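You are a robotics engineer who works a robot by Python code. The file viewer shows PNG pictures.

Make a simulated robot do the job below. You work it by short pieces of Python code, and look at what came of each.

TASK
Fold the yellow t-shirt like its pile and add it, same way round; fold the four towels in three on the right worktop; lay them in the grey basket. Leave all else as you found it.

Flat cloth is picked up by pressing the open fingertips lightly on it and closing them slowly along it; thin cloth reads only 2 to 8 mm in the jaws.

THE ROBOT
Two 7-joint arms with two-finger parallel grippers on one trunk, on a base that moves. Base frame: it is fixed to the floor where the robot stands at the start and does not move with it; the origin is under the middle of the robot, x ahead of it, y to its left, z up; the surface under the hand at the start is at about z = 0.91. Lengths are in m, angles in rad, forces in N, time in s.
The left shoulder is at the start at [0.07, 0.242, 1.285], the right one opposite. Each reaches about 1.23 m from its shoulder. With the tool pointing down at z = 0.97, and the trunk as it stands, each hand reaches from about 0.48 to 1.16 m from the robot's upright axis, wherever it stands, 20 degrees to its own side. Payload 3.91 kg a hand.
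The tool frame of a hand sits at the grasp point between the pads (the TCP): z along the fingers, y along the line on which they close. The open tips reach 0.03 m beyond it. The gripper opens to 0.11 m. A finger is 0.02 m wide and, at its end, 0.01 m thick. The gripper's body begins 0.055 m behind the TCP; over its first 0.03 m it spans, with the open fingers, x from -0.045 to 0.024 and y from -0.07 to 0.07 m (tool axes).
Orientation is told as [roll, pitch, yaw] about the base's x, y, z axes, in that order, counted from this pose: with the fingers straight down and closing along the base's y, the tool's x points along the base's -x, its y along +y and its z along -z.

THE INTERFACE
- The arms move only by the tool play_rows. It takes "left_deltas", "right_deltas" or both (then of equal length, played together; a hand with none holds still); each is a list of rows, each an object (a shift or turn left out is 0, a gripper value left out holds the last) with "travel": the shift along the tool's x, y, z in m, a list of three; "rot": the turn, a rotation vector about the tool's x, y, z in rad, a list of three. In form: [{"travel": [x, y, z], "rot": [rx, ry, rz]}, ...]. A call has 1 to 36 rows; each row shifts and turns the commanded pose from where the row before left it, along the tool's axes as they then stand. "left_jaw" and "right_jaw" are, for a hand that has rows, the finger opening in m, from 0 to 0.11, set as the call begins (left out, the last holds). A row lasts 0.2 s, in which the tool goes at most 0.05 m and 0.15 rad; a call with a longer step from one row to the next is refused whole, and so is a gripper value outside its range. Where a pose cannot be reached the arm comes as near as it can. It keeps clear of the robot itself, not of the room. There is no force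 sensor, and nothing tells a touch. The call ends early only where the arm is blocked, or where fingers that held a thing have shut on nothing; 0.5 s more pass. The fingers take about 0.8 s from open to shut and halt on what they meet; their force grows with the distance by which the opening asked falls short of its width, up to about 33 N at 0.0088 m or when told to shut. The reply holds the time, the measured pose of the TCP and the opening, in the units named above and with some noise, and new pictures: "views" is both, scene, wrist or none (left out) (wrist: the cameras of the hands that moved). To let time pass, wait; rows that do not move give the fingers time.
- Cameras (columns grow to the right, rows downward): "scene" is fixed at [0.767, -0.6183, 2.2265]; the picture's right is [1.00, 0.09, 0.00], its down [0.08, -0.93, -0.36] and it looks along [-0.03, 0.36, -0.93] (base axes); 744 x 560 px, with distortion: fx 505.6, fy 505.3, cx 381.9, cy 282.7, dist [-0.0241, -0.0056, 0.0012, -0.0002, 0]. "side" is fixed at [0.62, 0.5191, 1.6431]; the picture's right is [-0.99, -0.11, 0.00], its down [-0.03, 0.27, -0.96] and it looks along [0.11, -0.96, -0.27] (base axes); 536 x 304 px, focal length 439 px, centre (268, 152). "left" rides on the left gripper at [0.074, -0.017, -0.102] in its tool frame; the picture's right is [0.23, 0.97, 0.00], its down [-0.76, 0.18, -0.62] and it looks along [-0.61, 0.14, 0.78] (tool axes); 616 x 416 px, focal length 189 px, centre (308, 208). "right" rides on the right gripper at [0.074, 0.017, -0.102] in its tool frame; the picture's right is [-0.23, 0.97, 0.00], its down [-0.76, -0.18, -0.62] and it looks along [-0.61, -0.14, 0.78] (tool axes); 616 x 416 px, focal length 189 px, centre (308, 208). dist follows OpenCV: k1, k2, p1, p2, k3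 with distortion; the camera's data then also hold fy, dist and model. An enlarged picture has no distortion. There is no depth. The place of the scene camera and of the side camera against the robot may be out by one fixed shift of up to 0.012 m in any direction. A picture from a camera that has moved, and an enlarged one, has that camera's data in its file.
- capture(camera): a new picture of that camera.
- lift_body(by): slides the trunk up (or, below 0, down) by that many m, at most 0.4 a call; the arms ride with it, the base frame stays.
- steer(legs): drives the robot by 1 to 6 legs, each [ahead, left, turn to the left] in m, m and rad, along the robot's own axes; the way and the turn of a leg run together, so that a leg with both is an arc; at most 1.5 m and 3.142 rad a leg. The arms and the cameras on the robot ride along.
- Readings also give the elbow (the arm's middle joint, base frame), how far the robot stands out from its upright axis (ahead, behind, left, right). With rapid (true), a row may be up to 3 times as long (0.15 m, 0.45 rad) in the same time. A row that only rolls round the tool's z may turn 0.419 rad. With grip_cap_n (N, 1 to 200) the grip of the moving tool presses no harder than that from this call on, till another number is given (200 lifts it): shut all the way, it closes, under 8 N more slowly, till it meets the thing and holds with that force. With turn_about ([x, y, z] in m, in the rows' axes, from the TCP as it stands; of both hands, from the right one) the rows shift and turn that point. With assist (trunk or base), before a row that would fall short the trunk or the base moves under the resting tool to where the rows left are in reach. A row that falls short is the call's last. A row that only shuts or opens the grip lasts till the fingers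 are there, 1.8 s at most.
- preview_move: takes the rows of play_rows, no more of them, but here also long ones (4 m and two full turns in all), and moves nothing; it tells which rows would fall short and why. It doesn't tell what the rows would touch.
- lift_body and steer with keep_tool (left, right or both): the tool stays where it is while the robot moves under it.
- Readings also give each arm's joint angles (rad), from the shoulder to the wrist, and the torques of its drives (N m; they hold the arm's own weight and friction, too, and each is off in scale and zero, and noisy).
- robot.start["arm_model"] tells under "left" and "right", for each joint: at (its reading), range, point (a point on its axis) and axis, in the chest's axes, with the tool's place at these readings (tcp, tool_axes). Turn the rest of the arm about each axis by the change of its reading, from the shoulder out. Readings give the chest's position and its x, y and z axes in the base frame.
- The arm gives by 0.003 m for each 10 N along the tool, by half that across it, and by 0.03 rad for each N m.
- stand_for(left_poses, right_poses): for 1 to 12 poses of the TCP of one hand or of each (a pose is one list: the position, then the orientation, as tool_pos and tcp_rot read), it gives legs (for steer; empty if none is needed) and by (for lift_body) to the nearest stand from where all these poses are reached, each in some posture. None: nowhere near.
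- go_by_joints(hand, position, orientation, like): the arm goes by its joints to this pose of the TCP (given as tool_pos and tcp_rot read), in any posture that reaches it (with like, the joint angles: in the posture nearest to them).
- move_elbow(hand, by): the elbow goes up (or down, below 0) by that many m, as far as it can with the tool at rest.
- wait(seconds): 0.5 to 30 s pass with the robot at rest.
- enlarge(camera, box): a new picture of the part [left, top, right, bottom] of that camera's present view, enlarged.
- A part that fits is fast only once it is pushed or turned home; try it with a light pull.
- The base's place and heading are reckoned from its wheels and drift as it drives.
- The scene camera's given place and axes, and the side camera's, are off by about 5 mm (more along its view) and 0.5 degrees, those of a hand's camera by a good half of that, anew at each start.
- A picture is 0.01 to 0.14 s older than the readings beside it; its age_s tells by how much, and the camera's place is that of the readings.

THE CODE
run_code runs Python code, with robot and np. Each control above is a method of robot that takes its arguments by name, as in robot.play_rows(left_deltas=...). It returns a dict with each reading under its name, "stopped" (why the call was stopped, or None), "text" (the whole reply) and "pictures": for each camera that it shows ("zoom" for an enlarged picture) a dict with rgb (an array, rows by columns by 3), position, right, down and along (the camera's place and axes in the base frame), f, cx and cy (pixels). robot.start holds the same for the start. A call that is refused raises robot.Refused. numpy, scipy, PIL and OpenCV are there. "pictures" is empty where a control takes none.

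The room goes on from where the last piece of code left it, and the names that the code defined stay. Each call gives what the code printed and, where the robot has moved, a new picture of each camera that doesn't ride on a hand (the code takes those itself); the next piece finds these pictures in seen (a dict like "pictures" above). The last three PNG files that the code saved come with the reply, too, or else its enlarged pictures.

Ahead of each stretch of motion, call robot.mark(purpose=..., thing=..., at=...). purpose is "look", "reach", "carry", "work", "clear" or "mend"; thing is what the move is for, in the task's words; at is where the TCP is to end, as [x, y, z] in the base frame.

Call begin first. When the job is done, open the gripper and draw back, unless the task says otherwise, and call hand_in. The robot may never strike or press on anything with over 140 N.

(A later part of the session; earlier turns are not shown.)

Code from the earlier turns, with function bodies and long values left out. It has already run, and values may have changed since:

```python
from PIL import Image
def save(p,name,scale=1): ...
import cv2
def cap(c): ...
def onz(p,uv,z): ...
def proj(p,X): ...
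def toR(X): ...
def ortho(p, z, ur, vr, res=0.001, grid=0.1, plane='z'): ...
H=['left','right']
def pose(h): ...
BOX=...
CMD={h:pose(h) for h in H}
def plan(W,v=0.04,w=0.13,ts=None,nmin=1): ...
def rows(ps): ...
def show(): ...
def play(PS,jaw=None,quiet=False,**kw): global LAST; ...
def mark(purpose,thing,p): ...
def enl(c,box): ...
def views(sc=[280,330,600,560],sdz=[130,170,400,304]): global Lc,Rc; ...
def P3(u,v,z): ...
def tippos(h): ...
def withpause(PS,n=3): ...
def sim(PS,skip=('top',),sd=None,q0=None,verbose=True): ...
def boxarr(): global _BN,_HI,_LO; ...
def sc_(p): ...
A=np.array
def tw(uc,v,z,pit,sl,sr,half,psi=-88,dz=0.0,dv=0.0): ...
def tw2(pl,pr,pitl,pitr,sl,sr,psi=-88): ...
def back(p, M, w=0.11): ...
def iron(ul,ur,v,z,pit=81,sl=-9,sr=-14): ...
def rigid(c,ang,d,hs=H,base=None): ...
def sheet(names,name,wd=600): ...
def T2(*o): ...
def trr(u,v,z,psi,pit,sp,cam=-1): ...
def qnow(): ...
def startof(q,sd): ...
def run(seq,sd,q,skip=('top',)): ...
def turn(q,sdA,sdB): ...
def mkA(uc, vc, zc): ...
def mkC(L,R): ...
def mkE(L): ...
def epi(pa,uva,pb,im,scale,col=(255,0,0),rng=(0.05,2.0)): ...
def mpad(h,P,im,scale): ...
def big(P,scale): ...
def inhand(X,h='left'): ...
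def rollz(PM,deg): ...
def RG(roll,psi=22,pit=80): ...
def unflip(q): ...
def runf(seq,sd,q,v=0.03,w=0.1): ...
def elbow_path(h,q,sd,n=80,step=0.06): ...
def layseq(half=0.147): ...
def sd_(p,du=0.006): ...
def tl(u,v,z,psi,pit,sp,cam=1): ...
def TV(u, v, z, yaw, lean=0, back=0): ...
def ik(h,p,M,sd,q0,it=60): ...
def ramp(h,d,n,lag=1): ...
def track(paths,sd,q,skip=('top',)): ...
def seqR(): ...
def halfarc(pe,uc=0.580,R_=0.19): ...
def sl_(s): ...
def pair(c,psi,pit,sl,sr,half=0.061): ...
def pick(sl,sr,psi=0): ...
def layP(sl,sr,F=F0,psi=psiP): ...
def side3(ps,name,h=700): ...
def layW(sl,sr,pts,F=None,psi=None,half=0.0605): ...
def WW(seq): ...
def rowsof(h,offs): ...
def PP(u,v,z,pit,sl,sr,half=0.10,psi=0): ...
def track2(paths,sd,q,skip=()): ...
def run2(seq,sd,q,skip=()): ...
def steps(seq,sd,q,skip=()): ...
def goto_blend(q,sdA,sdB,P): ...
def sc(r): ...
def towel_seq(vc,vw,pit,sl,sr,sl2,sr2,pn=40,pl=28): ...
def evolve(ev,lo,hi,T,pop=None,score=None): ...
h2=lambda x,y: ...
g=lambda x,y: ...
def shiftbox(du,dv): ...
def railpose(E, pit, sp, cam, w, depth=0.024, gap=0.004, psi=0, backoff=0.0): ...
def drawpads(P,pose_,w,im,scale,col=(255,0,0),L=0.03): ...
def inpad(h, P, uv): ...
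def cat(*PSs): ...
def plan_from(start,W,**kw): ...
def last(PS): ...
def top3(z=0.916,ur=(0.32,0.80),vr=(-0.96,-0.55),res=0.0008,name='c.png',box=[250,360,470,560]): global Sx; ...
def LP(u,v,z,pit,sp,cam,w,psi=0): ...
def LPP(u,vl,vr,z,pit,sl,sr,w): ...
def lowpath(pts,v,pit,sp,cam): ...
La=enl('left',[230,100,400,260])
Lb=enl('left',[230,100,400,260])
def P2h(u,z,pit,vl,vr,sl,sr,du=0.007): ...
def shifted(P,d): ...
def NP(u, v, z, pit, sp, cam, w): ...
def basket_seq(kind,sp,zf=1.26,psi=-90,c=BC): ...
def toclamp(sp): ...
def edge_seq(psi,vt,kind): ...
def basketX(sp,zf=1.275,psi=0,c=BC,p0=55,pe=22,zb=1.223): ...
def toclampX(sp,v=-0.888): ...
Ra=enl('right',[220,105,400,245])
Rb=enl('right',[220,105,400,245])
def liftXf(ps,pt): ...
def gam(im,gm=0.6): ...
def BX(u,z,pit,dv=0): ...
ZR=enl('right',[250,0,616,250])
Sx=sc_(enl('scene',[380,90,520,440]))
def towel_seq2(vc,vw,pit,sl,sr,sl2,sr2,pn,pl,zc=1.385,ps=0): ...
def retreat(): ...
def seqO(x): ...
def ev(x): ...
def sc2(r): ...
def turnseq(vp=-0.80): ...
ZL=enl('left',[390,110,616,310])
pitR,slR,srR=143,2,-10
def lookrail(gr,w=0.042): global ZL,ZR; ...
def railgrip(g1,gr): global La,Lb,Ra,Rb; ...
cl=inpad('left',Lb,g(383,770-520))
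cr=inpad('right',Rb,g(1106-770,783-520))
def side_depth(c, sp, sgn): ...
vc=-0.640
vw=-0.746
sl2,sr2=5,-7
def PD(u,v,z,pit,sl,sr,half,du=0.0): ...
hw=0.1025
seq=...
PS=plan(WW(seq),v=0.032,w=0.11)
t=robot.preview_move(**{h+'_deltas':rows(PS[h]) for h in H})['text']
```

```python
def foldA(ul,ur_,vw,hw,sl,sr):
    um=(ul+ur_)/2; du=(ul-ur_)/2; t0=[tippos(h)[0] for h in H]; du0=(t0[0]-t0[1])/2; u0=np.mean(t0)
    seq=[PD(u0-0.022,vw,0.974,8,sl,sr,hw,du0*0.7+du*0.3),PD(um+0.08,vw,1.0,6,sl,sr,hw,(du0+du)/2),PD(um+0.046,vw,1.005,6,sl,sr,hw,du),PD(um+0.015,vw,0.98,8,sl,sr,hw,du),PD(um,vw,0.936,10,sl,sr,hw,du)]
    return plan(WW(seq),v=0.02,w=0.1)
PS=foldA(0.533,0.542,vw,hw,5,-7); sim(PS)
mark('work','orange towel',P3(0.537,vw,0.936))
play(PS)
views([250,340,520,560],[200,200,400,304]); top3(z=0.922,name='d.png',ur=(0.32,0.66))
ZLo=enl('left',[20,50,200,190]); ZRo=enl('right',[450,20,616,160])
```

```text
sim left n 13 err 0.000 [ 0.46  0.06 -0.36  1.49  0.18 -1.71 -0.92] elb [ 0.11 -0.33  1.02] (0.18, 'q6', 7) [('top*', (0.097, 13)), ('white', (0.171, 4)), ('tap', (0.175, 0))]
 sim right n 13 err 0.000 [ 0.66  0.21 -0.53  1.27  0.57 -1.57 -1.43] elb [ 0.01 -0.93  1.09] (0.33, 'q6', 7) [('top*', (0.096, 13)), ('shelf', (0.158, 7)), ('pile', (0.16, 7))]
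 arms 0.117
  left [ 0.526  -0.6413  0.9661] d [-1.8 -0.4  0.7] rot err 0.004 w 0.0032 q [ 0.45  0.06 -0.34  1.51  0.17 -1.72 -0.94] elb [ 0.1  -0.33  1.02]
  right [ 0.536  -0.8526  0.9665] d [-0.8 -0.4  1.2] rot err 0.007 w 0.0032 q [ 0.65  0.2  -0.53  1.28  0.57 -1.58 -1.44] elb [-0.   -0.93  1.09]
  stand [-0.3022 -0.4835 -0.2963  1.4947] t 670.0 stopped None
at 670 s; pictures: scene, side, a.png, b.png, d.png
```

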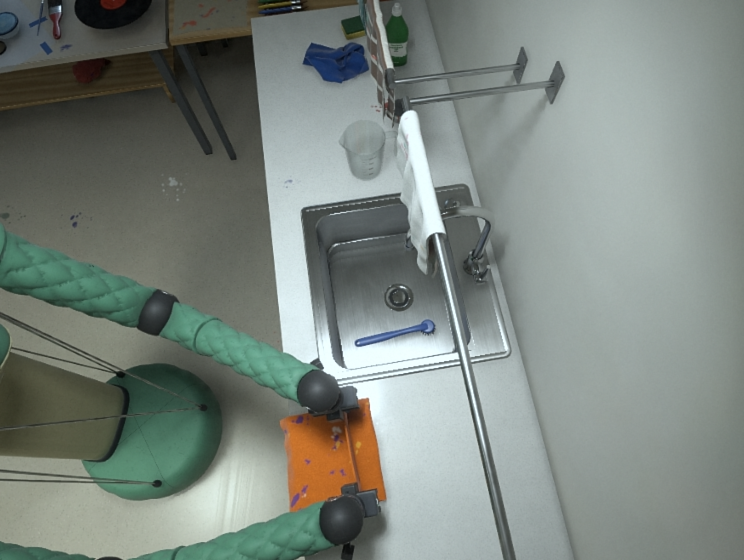

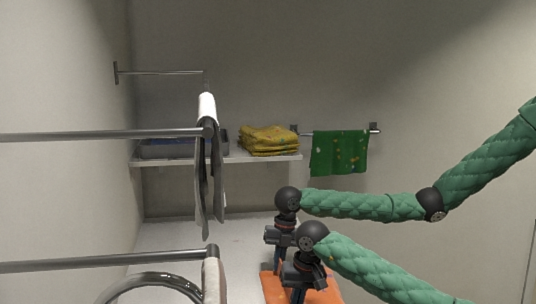

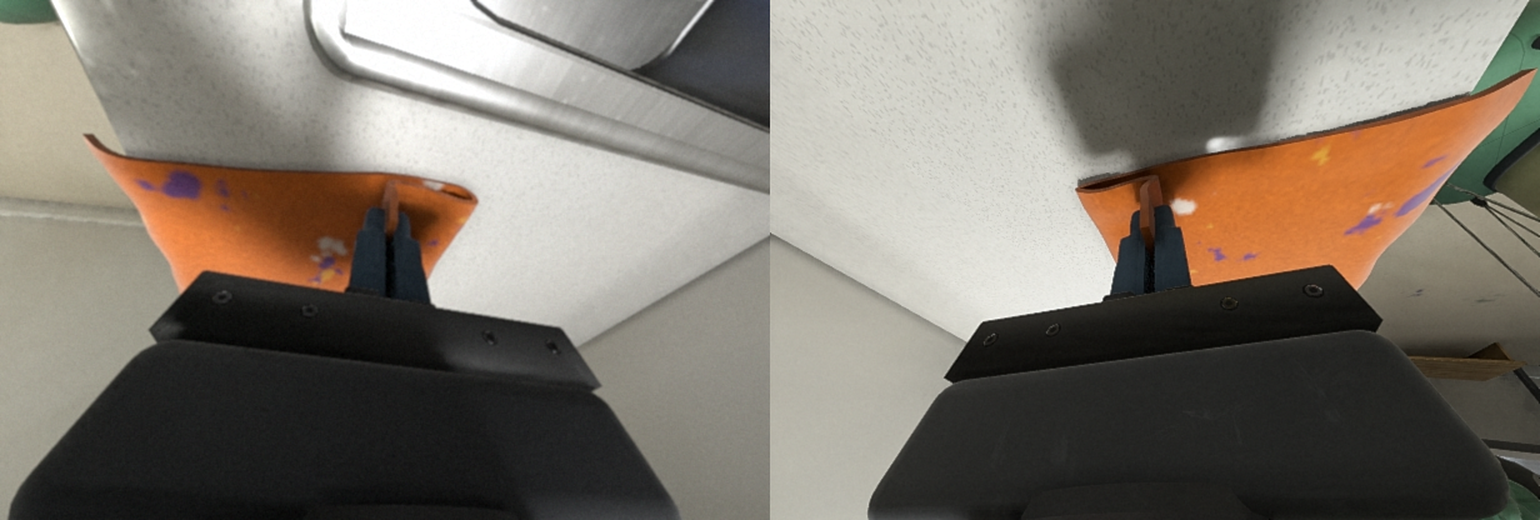

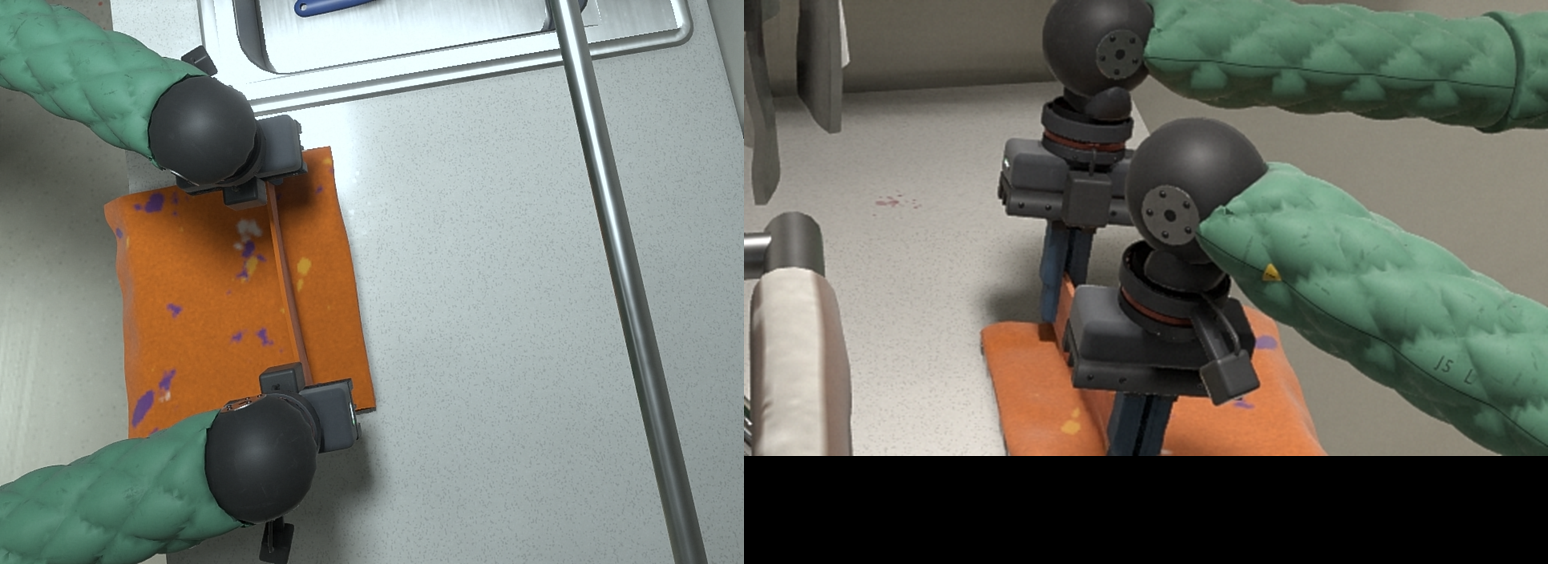

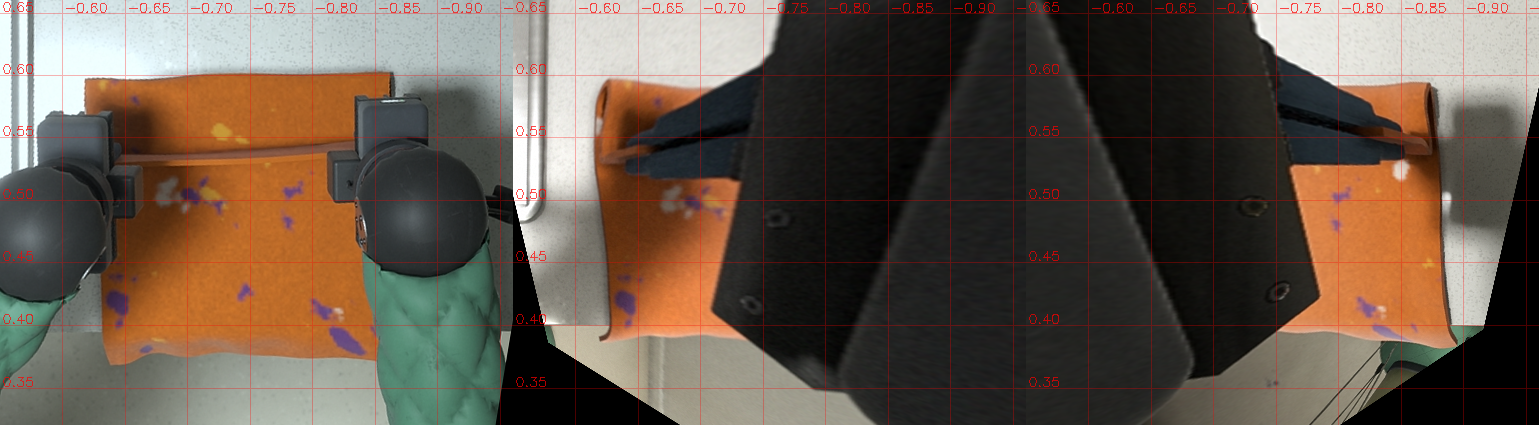

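```python
def toB(X,_f=toB): return _f(X)
def goB(vl,vr,sl,sr,w=0.07):
    st=dict(CMD); tp={h:tippos(h) for h in H}
    a={h:shifted(st[h],(-0.012,0,0.014)) for h in H}
    seq=[a,{'left':tl(0.495,(tp['left'][1]*2+vl)/3,0.978,0,18,6),'right':trr(0.50,(tp['right'][1]*2+vr)/3,0.978,0,18,sr-2)},
         {'left':tl(0.42,vl,0.975,0,42,sl),'right':trr(0.42,vr,0.975,0,42,sr)},LPP(0.346,vl,vr,0.90,62,sl,sr,w),LPP(0.35,vl,vr,0.872,68,sl,sr,w)]
    return withpause(plan(WW(seq),v=0.03,w=0.12),3)
PS=goB(-0.653,-0.866,6,0,0.075); sim(PS)
mark('reach','orange towel',P3(0.385,-0.76,0.915))
play(PS,jaw=0.075)
def lookB():
    global ZL,ZR,Sx
    ZL=enl('left',[230,70,420,250]); ZR=enl('right',[220,90,400,250])
    Image.fromarray(np.vstack([np.hstack([big(ZL,1.25),big(ZR,1.25)]),np.hstack([big(ZLo,1.25),big(ZRo,1.25)])])).save('a.png')
    Sx=sc_(enl('scene',[250,370,420,560]))
    Image.fromarray(ortho(Sx,0.92,(0.33,0.66),(-0.93,-0.57),0.0005,0.05)).save('b.png')
lookB()
```

```text
sim left n 15 err 0.000 [ 0.01  0.2  -0.71  1.83 -0.88 -1.04 -0.37] elb [-0.1  -0.2   0.96] (0.22, 'q2', 0) [('top*', (0.097, 3)), ('white', (0.273, 4)), ('tap', (0.275, 3))]
 sim right n 15 err 0.000 [-0.03  0.39 -0.37  1.83  0.06 -0.48 -1.26] elb [-0.34 -0.92  0.99] (0.41, 'q6', 4) [('top*', (0.096, 0)), ('shelf', (0.175, 6)), ('pile', (0.18, 6))]
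 arms 0.109
  left [ 0.3354 -0.6487  0.9188] d [-1.   1.2  0.9] rot err 0.003 w 0.075 q [ 0.01  0.2  -0.7   1.83 -0.86 -1.03 -0.38] elb [-0.11 -0.2   0.96]
  right [ 0.3367 -0.8658  0.918 ] d [ 0.4  0.2 -0. ] rot err 0.009 w 0.0753 q [-0.02  0.38 -0.38  1.82  0.07 -0.47 -1.27] elb [-0.34 -0.92  0.99]
  stand [-0.3023 -0.4835 -0.2963  1.4948] t 674.9 stopped None
at 675 s; pictures: scene, side, a.png, b.png
```

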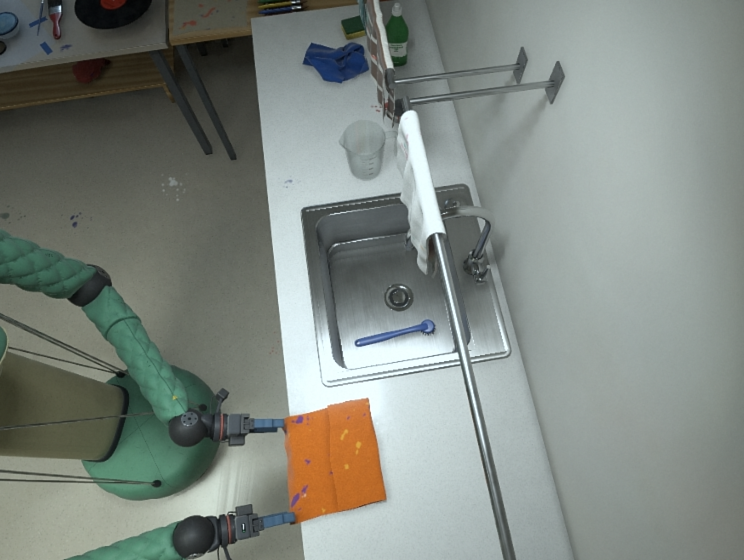

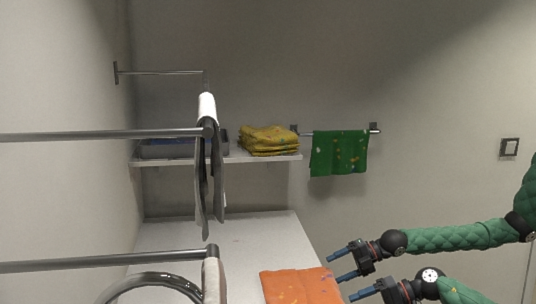

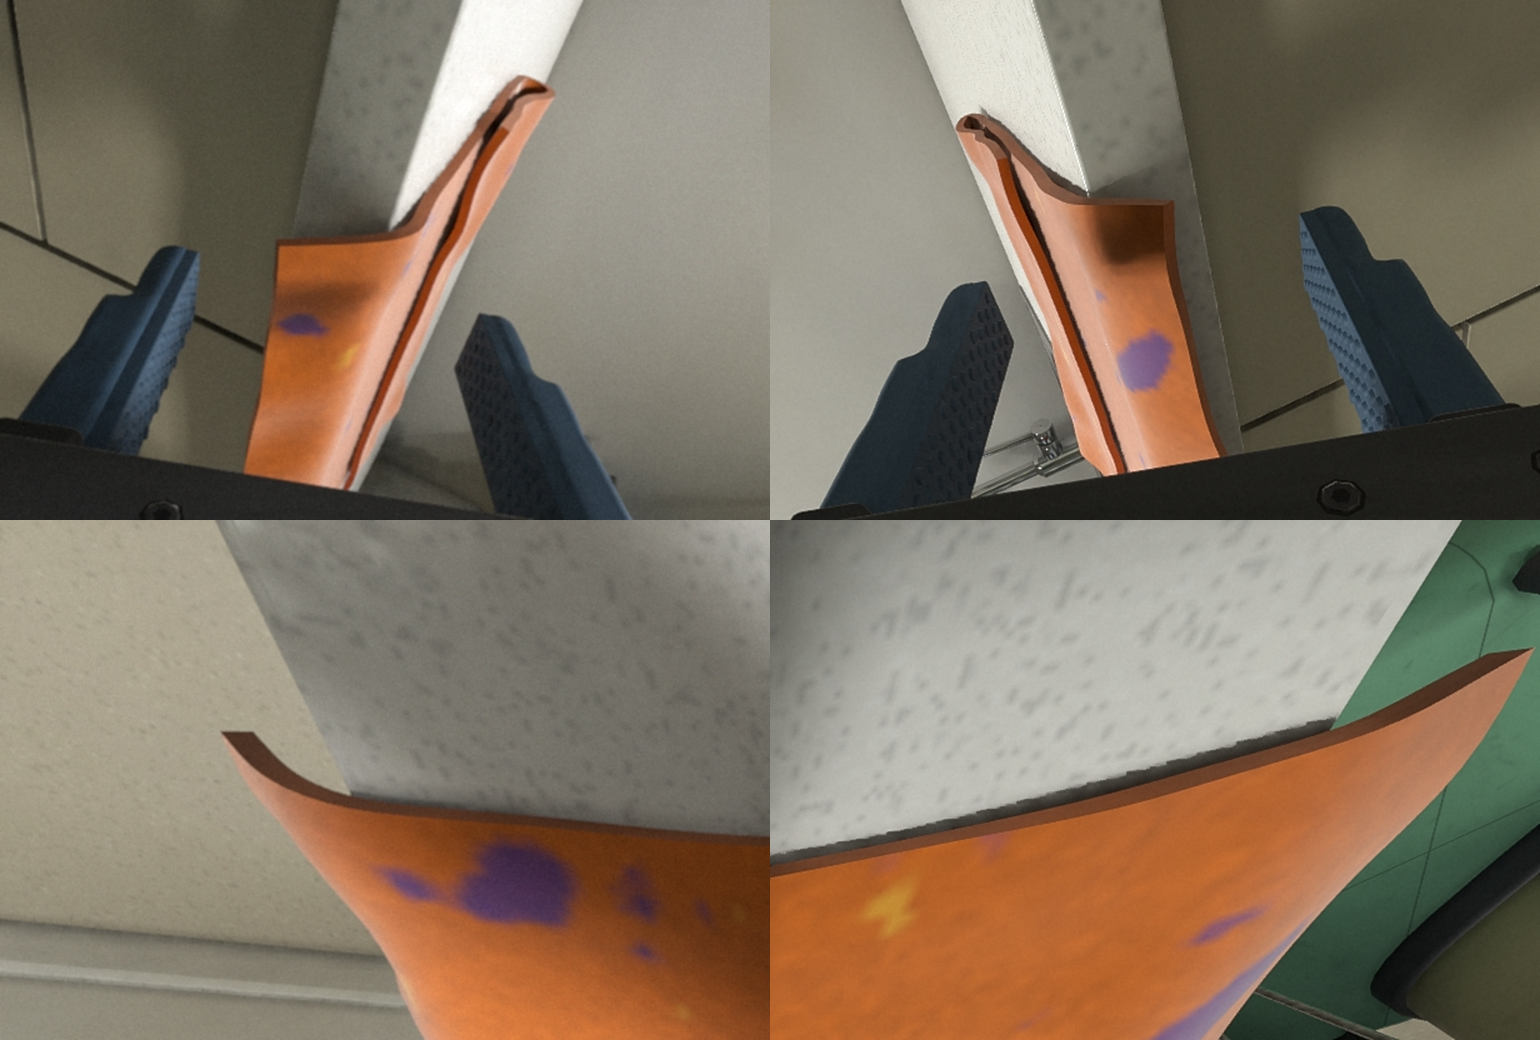

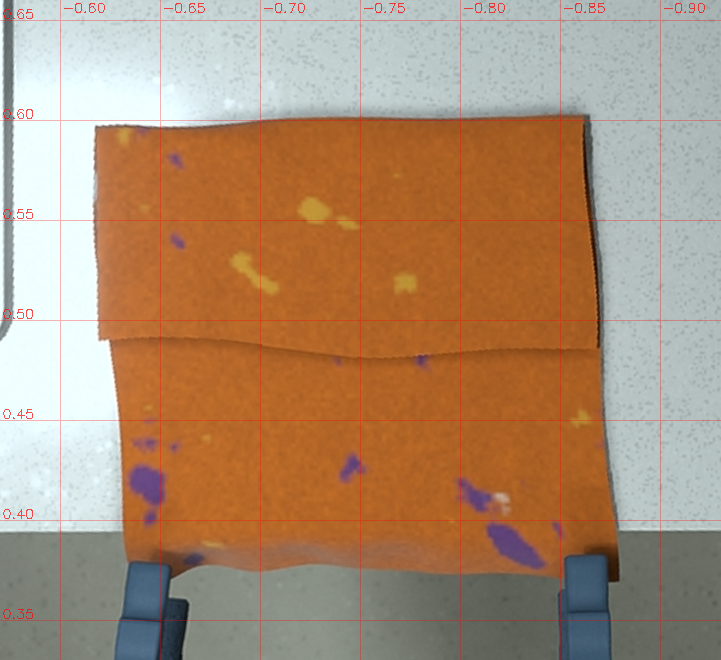

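```python
print('BL',T2((ZL,g(279,246)),(ZLo,g(222,212))),'BR',T2((ZR,g(1164-770,206)),(ZRo,g(1533-770,129))))
print('edge',toR(onz(ZLo,g(350,273),0.9108)),toR(onz(ZRo,g(1335-770,198),0.9108)))
```

```text
BL (array([ 0.359, -0.636,  0.887]), array([0.0005, 0.0005])) BR (array([ 0.363, -0.887,  0.899]), array([0.0002, 0.0002]))
edge [ 0.3919 -0.6318  0.9108] [ 0.3919 -0.8862  0.9108]
at 675 s; pictures: none, as the robot has not moved
```

```python
def clampB(vl,vr,pl,pr,w0=0.05):
    global La,Ra,Lb,Rb
    W={'left':lowpath([(u,z,w0) for u,z in pl],vl,68,6,1),'right':lowpath([(u,z,w0) for u,z in pr],vr,68,0,-1)}
    play(plan(W,v=0.013,w=0.1),jaw=w0,quiet=True)
    La=enl('left',[230,100,400,260]); Ra=enl('right',[230,100,400,260])
    play({h:ramp(h,(-0.006,0,-0.005),4) for h in H},jaw=0.0,grip_cap_n=25)
    Lb=enl('left',[230,100,400,260]); Rb=enl('right',[230,100,400,260])
    Image.fromarray(np.vstack([np.hstack([big(La,1.25),big(Ra,1.25)]),np.hstack([big(Lb,1.25),big(Rb,1.25)])])).save('a.png')
    for h in H: print(h,tippos(h))
clampB(-0.657,-0.865,[(0.378,0.866),(0.387,0.874),(0.384,0.892),(0.377,0.904)],[(0.377,0.872),(0.386,0.883),(0.384,0.895),(0.380,0.903)])
```

```text
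left [ 0.3518 -0.6526  0.9341] d [-0.9  1.3  0.7] rot err 0.005 w 0.0029 q [ 0.04  0.19 -0.69  1.83 -0.83 -1.04 -0.42] elb [-0.1  -0.21  0.96]
  right [ 0.3567 -0.8651  0.9325] d [ 1.1 -0.1  0.1] rot err 0.005 w 0.0029 q [ 0.01  0.37 -0.38  1.82  0.07 -0.51 -1.27] elb [-0.32 -0.92  0.99]
  stand [-0.3022 -0.4835 -0.2963  1.4947] t 679.8 stopped None
left [ 0.3804 -0.657   0.9222]
right [ 0.3834 -0.865   0.9212]
at 680 s; pictures: scene, side, a.png
```

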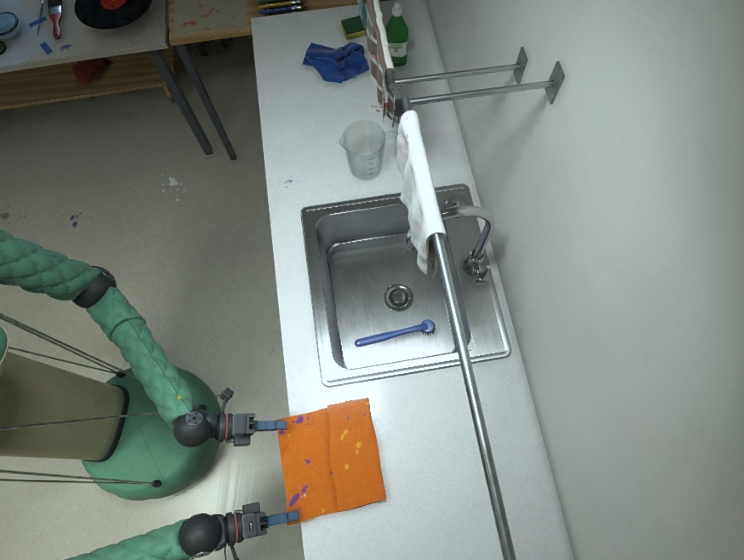

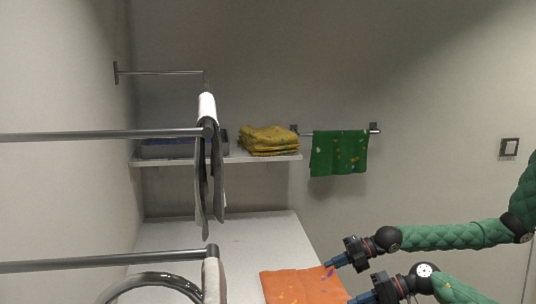

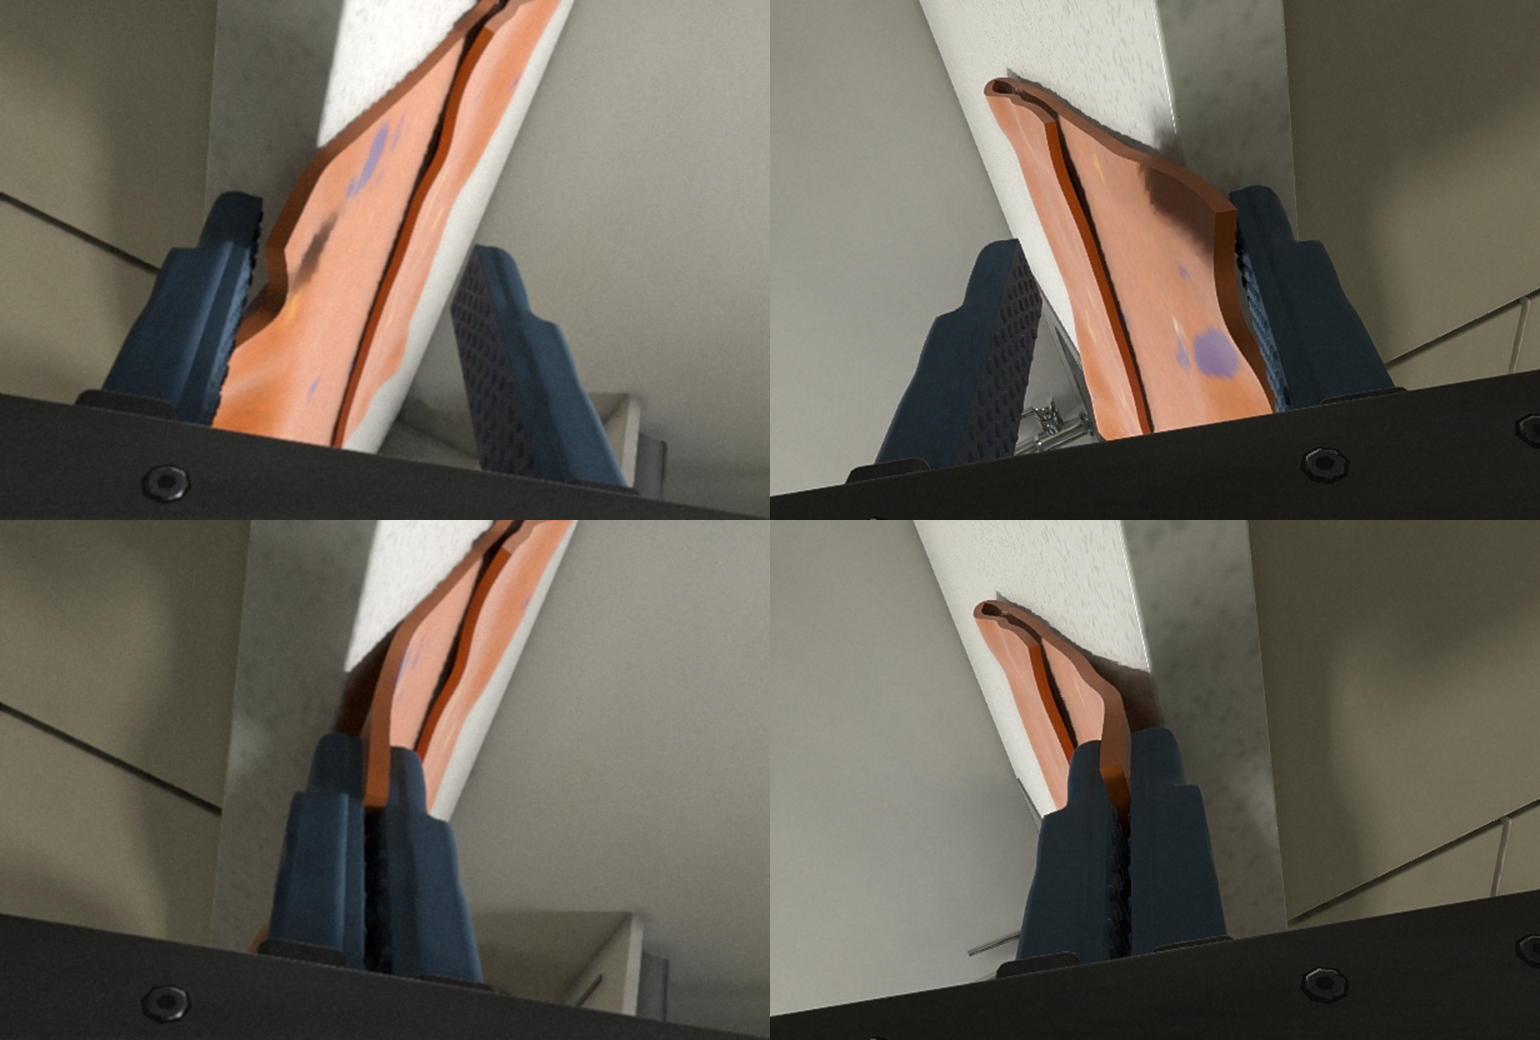

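```python
Sx=sc_(enl('scene',[255,405,335,535])); im=big(Sx,1.6).copy()
for h in H:
    p,M=pose(h)
    for dz in (0.01,0.02,0.03,0.04):
        uv=proj(Sx,toB(A([p+M@A([x,0,0.03-dz]) for x in (-0.03,0.03)])))*1.6; cv2.polylines(im,[uv.round().astype('i4')],False,(0,0,0) if dz!=0.03 else (255,0,0),1)
Image.fromarray(im[:,250:900]).save('b.png')
print(inpad('left',Lb,g(377,803-520)),inpad('right',Rb,g(1112-770,768-520)))
```

```text
[ 0.007 -0.    -0.021] [ 0.021  0.    -0.031]
at 680 s; pictures: b.png
```

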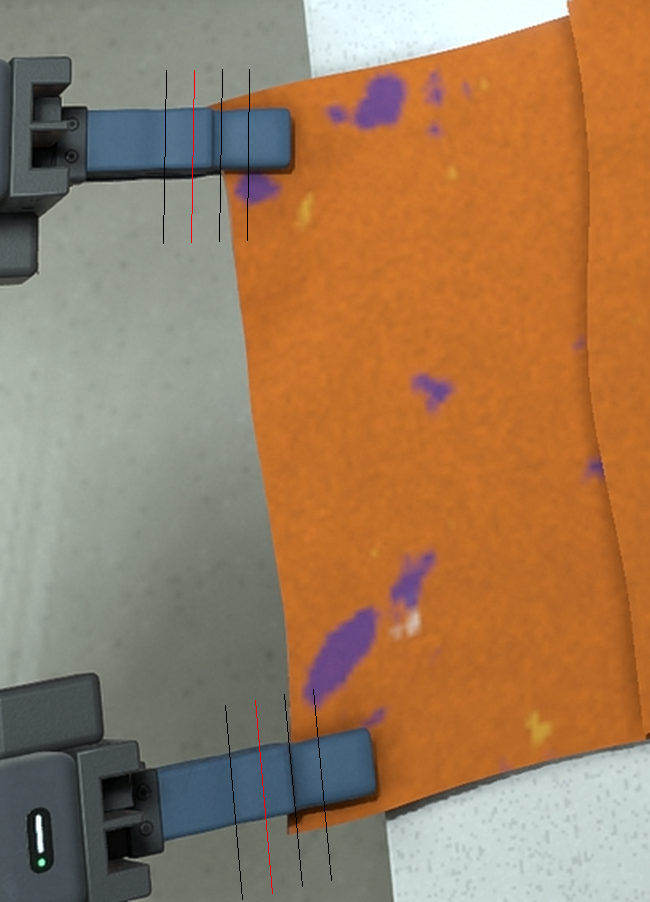

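```python
def foldB(ul,ur_,vl1,vr1):
    t0={h:tippos(h) for h in H}; vl0,vr0=t0['left'][1],t0['right'][1]; um=(ul+ur_)/2; du=(ur_-ul)/2; du0=(t0['right'][0]-t0['left'][0])/2
    seq=[]
    for u,z,pit,s,sr in ((0.398,0.96,58,0.05,0),(0.428,0.992,44,0.2,0),(0.468,1.008,27,0.45,1),(um-0.046,1.0,10,0.7,2),(um-0.014,0.973,-1,0.92,3),(um,0.944,-6,1,3)):
        seq.append(P2h(u,z,pit,vl0+(vl1-vl0)*s,vr0+(vr1-vr0)*s,6,sr,du0+(du-du0)*s))
    return plan(WW(seq),v=0.025,w=0.12)
PS=foldB(0.561,0.556,-0.635,-0.846); sim(PS)
mark('work','orange towel',P3(0.558,-0.74,0.944))
play(PS)
ZL=enl('left',[210,100,380,200]); ZR=enl('right',[255,100,425,200])
Image.fromarray(np.hstack([big(ZL,1.25),big(ZR,1.25)])).save('a.png')
Lc=cap('left');Rc=cap('right'); top3(z=0.928,name='d.png',ur=(0.42,0.66))
```

```text
sim left n 16 err 0.000 [ 0.58  0.   -0.22  1.28  0.27 -1.88 -1.01] elb [ 0.15 -0.37  1.06] (0.11, 'q6', 14) [('top*', (0.099, 0)), ('white', (0.205, 15)), ('tap', (0.216, 16))]
 sim right n 16 err 0.000 [ 0.81  0.12 -0.63  1.04  0.48 -1.79 -1.42] elb [ 0.08 -0.9   1.14] (0.21, 'q6', 14) [('top*', (0.097, 0)), ('shelf', (0.171, 10)), ('pile', (0.172, 10))]
 arms 0.099
  left [ 0.5633 -0.6314  0.9749] d [-0.8  0.4  1.2] rot err 0.004 w 0.0029 q [ 0.58  0.03 -0.24  1.31  0.31 -1.89 -0.99] elb [ 0.15 -0.36  1.06]
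  right [ 0.5596 -0.8433  0.9747] d [0.4 1.2 0.9] rot err 0.007 w 0.0029 q [ 0.81  0.12 -0.64  1.05  0.48 -1.79 -1.41] elb [ 0.07 -0.9   1.14]
  stand [-0.3022 -0.4835 -0.2963  1.4953] t 684.2 stopped None
at 684 s; pictures: scene, side, a.png, d.png
```

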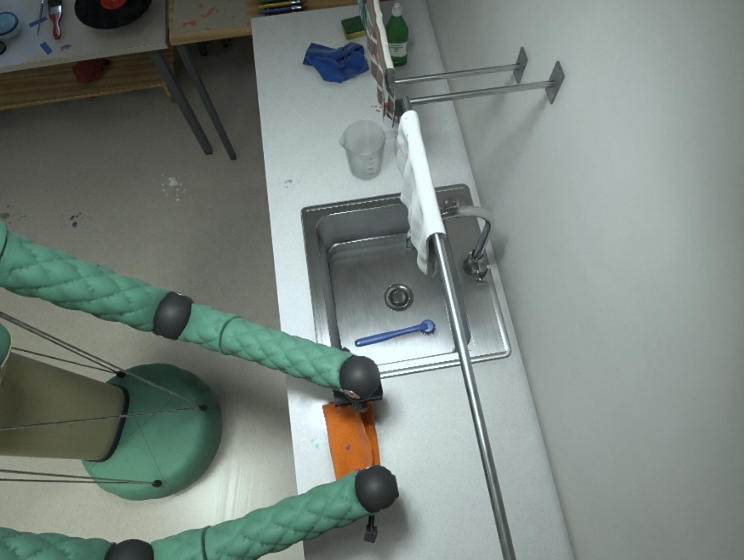

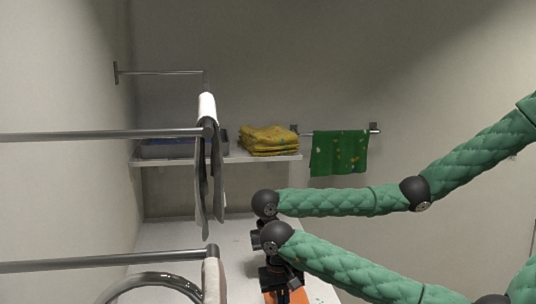

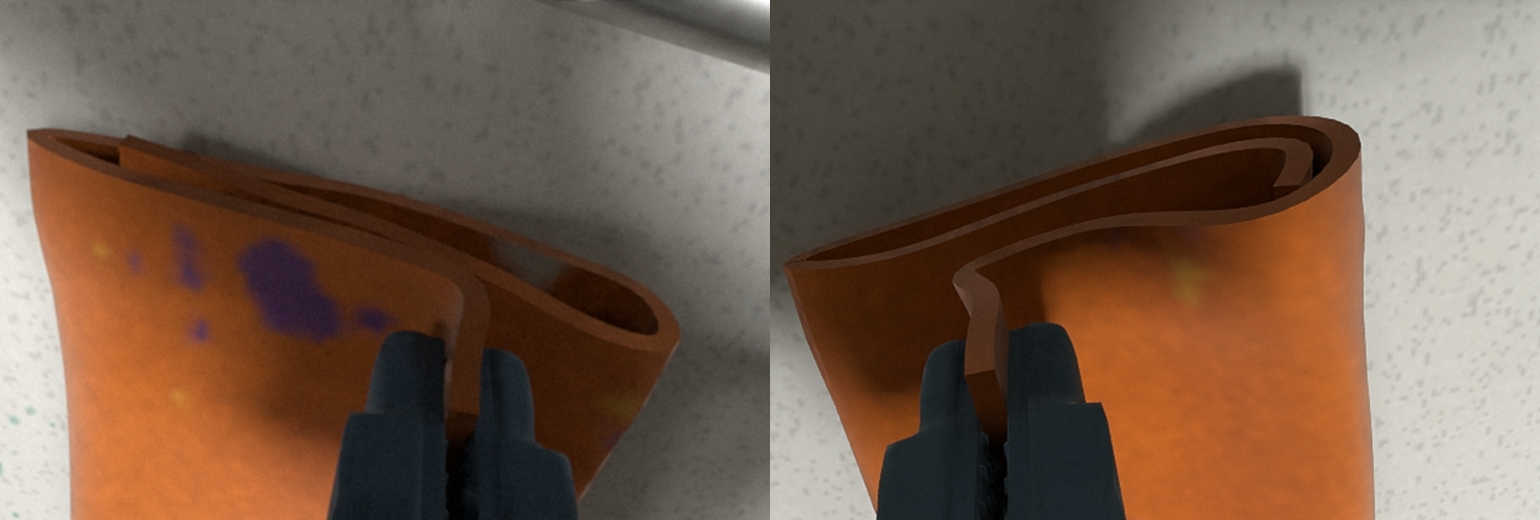

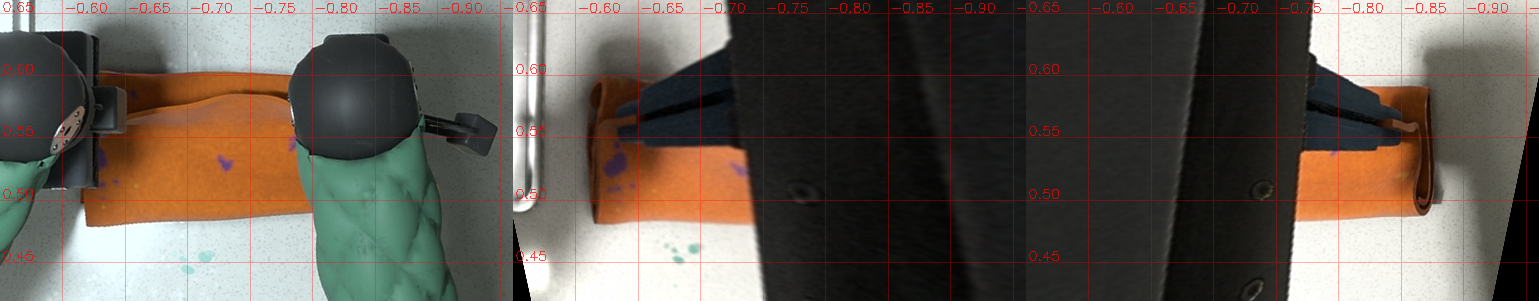

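```python
st=dict(CMD)
P1={'left':[st['left']]+[shifted(st['left'],(-0.001*s,0,0)) for s in (0.5,1.0)],'right':[st['right']]+[shifted(st['right'],(-0.008*s,0,0.003*np.sin(np.pi*s))) for s in (0.5,1.0)]}
play(P1,quiet=True)
vp=-0.793
W={'left':[shifted(CMD['left'],(0.008,0,0.02)),tl(0.54,-0.59,1.01,0,14,4),tl(0.47,-0.50,1.08,0,45,0),tl(0.43,-0.43,1.14,0,70,0)],
   'right':[shifted(CMD['right'],(0.014,0,0.012)),trr(0.555,-0.825,0.965,0,-3,2),trr(0.543,vp-0.004,0.958,0,0,0),trr(0.54,vp,0.945,0,0,0)]}
PS=withpause(plan(W,v=0.035,w=0.12),2); sim(PS)
mark('reach','orange towel',P3(0.54,vp,0.921))
play(PS,jaw={'left':0.06,'right':0.056})
Lc=cap('left');Rc=cap('right'); top3(z=0.928,name='d.png',ur=(0.42,0.66))
ZR=enl('right',[190,0,470,240]); save(ZR,'a.png',1.5)
```

```text
sim left n 16 err 0.000 [ 0.02  0.46 -0.38  2.3  -0.46 -1.26 -0.71] elb [-0.05 -0.07  1.  ] (0.11, 'q6', 3) [('top*', (0.109, 2)), ('white', (0.189, 4)), ('tap', (0.212, 3))]
 sim right n 16 err 0.000 [ 0.72  0.12 -0.62  1.2   0.48 -1.75 -1.34] elb [ 0.05 -0.89  1.11] (0.21, 'q6', 5) [('top*', (0.108, 0)), ('shelf', (0.195, 4)), ('pile', (0.198, 4))]
 arms 0.100
  left [ 0.4012 -0.4277  1.1508] d [-0.6  2.3  0.5] rot err 0.008 w 0.0597 q [ 0.01  0.45 -0.36  2.3  -0.44 -1.25 -0.74] elb [-0.06 -0.07  1.  ]
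  right [ 0.5401 -0.7921  0.976 ] d [0.1 0.9 1. ] rot err 0.007 w 0.0559 q [ 0.72  0.11 -0.61  1.2   0.47 -1.76 -1.35] elb [ 0.04 -0.89  1.11]
  stand [-0.3023 -0.4835 -0.2963  1.4947] t 689.9 stopped None
at 690 s; pictures: scene, side, d.png, a.png
```

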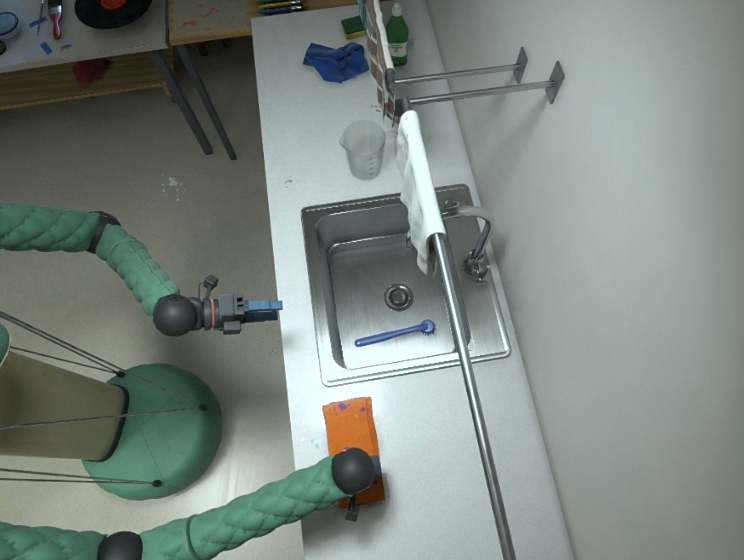

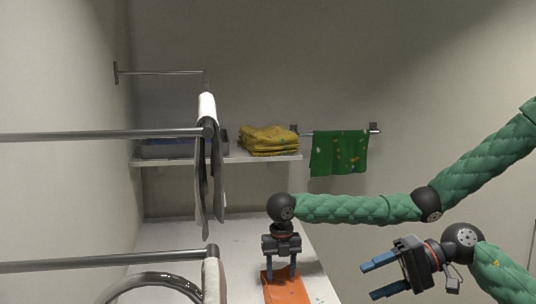

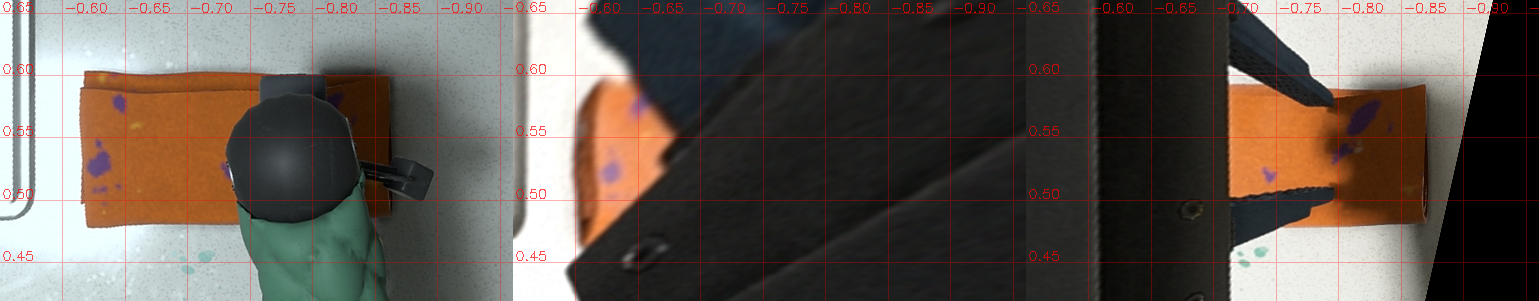

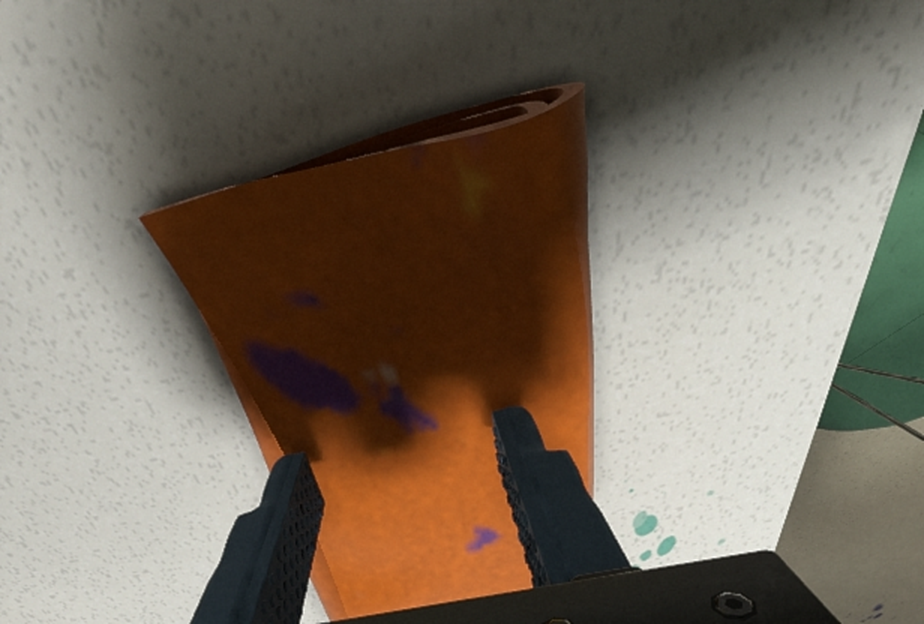

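```python
ZR=enl('right',[290,15,400,85]); Image.fromarray(gam(big(ZR,2),0.55)).save('a.png')
```

```text
at 690 s; pictures: a.png
```

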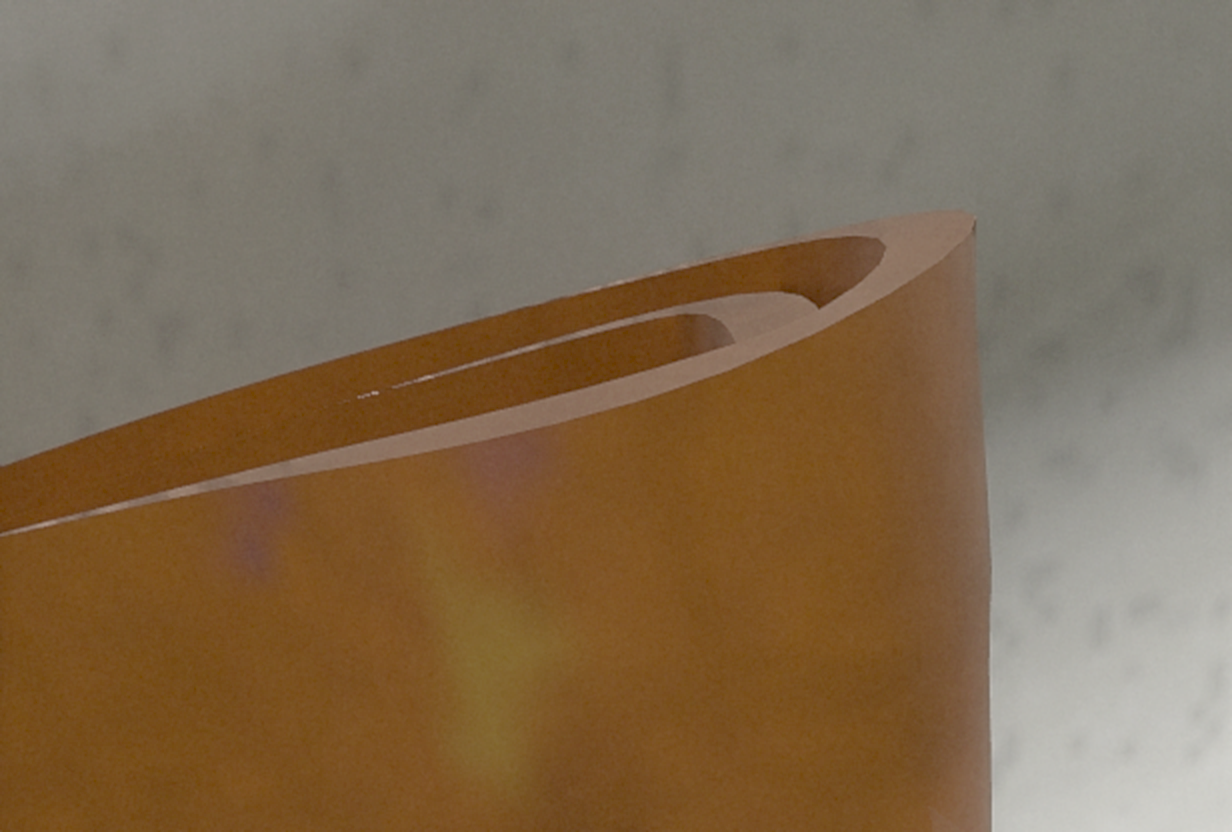

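```python
import inspect, time
show()
views()
top3(z=0.92)
print(BOX)
```

```text
left [ 0.4012 -0.4277  1.1508] d [-0.6  2.3  0.5] rot err 0.008 w 0.0597 q [ 0.01  0.45 -0.36  2.3  -0.44 -1.25 -0.74] elb [-0.06 -0.07  1.  ]
  right [ 0.5401 -0.7921  0.976 ] d [0.1 0.9 1. ] rot err 0.007 w 0.0559 q [ 0.72  0.11 -0.61  1.2   0.47 -1.76 -1.35] elb [ 0.04 -0.89  1.11]
  stand [-0.3023 -0.4835 -0.2963  1.4947] t 689.9 stopped None
{'top': (array([ 0.395, -1.371,  0.   ]), array([1.012, 0.759, 0.91 ])), 'shelf': (array([ 0.417, -1.371,  1.195]), array([ 1.012, -1.121,  1.22 ])), 'wallB': (array([ 1.01 , -2.021,  0.   ]), array([1.512, 1.979, 3.   ])), 'wallR': (array([-1.988, -2.021,  0.   ]), array([ 2.012, -1.371,  3.   ])), 'rail': (array([ 0.732, -1.081,  1.505]), array([ 0.758, -0.211,  1.535])), 'brk': (array([ 0.742, -1.056,  1.51 ]), array([ 1.012, -1.036,  1.53 ])), 'brkL': (array([ 0.742, -0.241,  1.51 ]), array([ 1.012, -0.221,  1.53 ])), 'white': (array([ 0.712, -0.491,  1.345]), array([ 0.772, -0.241,  1.53 ])), 'green': (array([ 0.102, -1.341,  1.07 ]), array([ 0.347, -1.296,  1.275])), 'grail': (array([ 0.052, -1.371,  1.24 ]), array([ 0.432, -1.301,  1.27 ])), 'rail2': (array([ 0.712, -0.101,  1.2  ]), array([0.772, 0.679, 1.435])), 'basket': (array([ 0.664, -1.365,  1.22 ]), array([ 0.978, -1.137,  1.272])), 'pile': (array([ 0.428, -1.337,  1.22 ]), array([ 0.643, -1.112,  1.3  ])), 'tap': (array([ 0.742, -0.381,  0.91 ]), array([ 0.982, -0.261,  1.27 ])), 'jug': (array([ 0.512, -0.041,  0.91 ]), array([0.752, 0.139, 1.08 ]))}
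at 690 s; pictures: a.png, b.png, c.png
```

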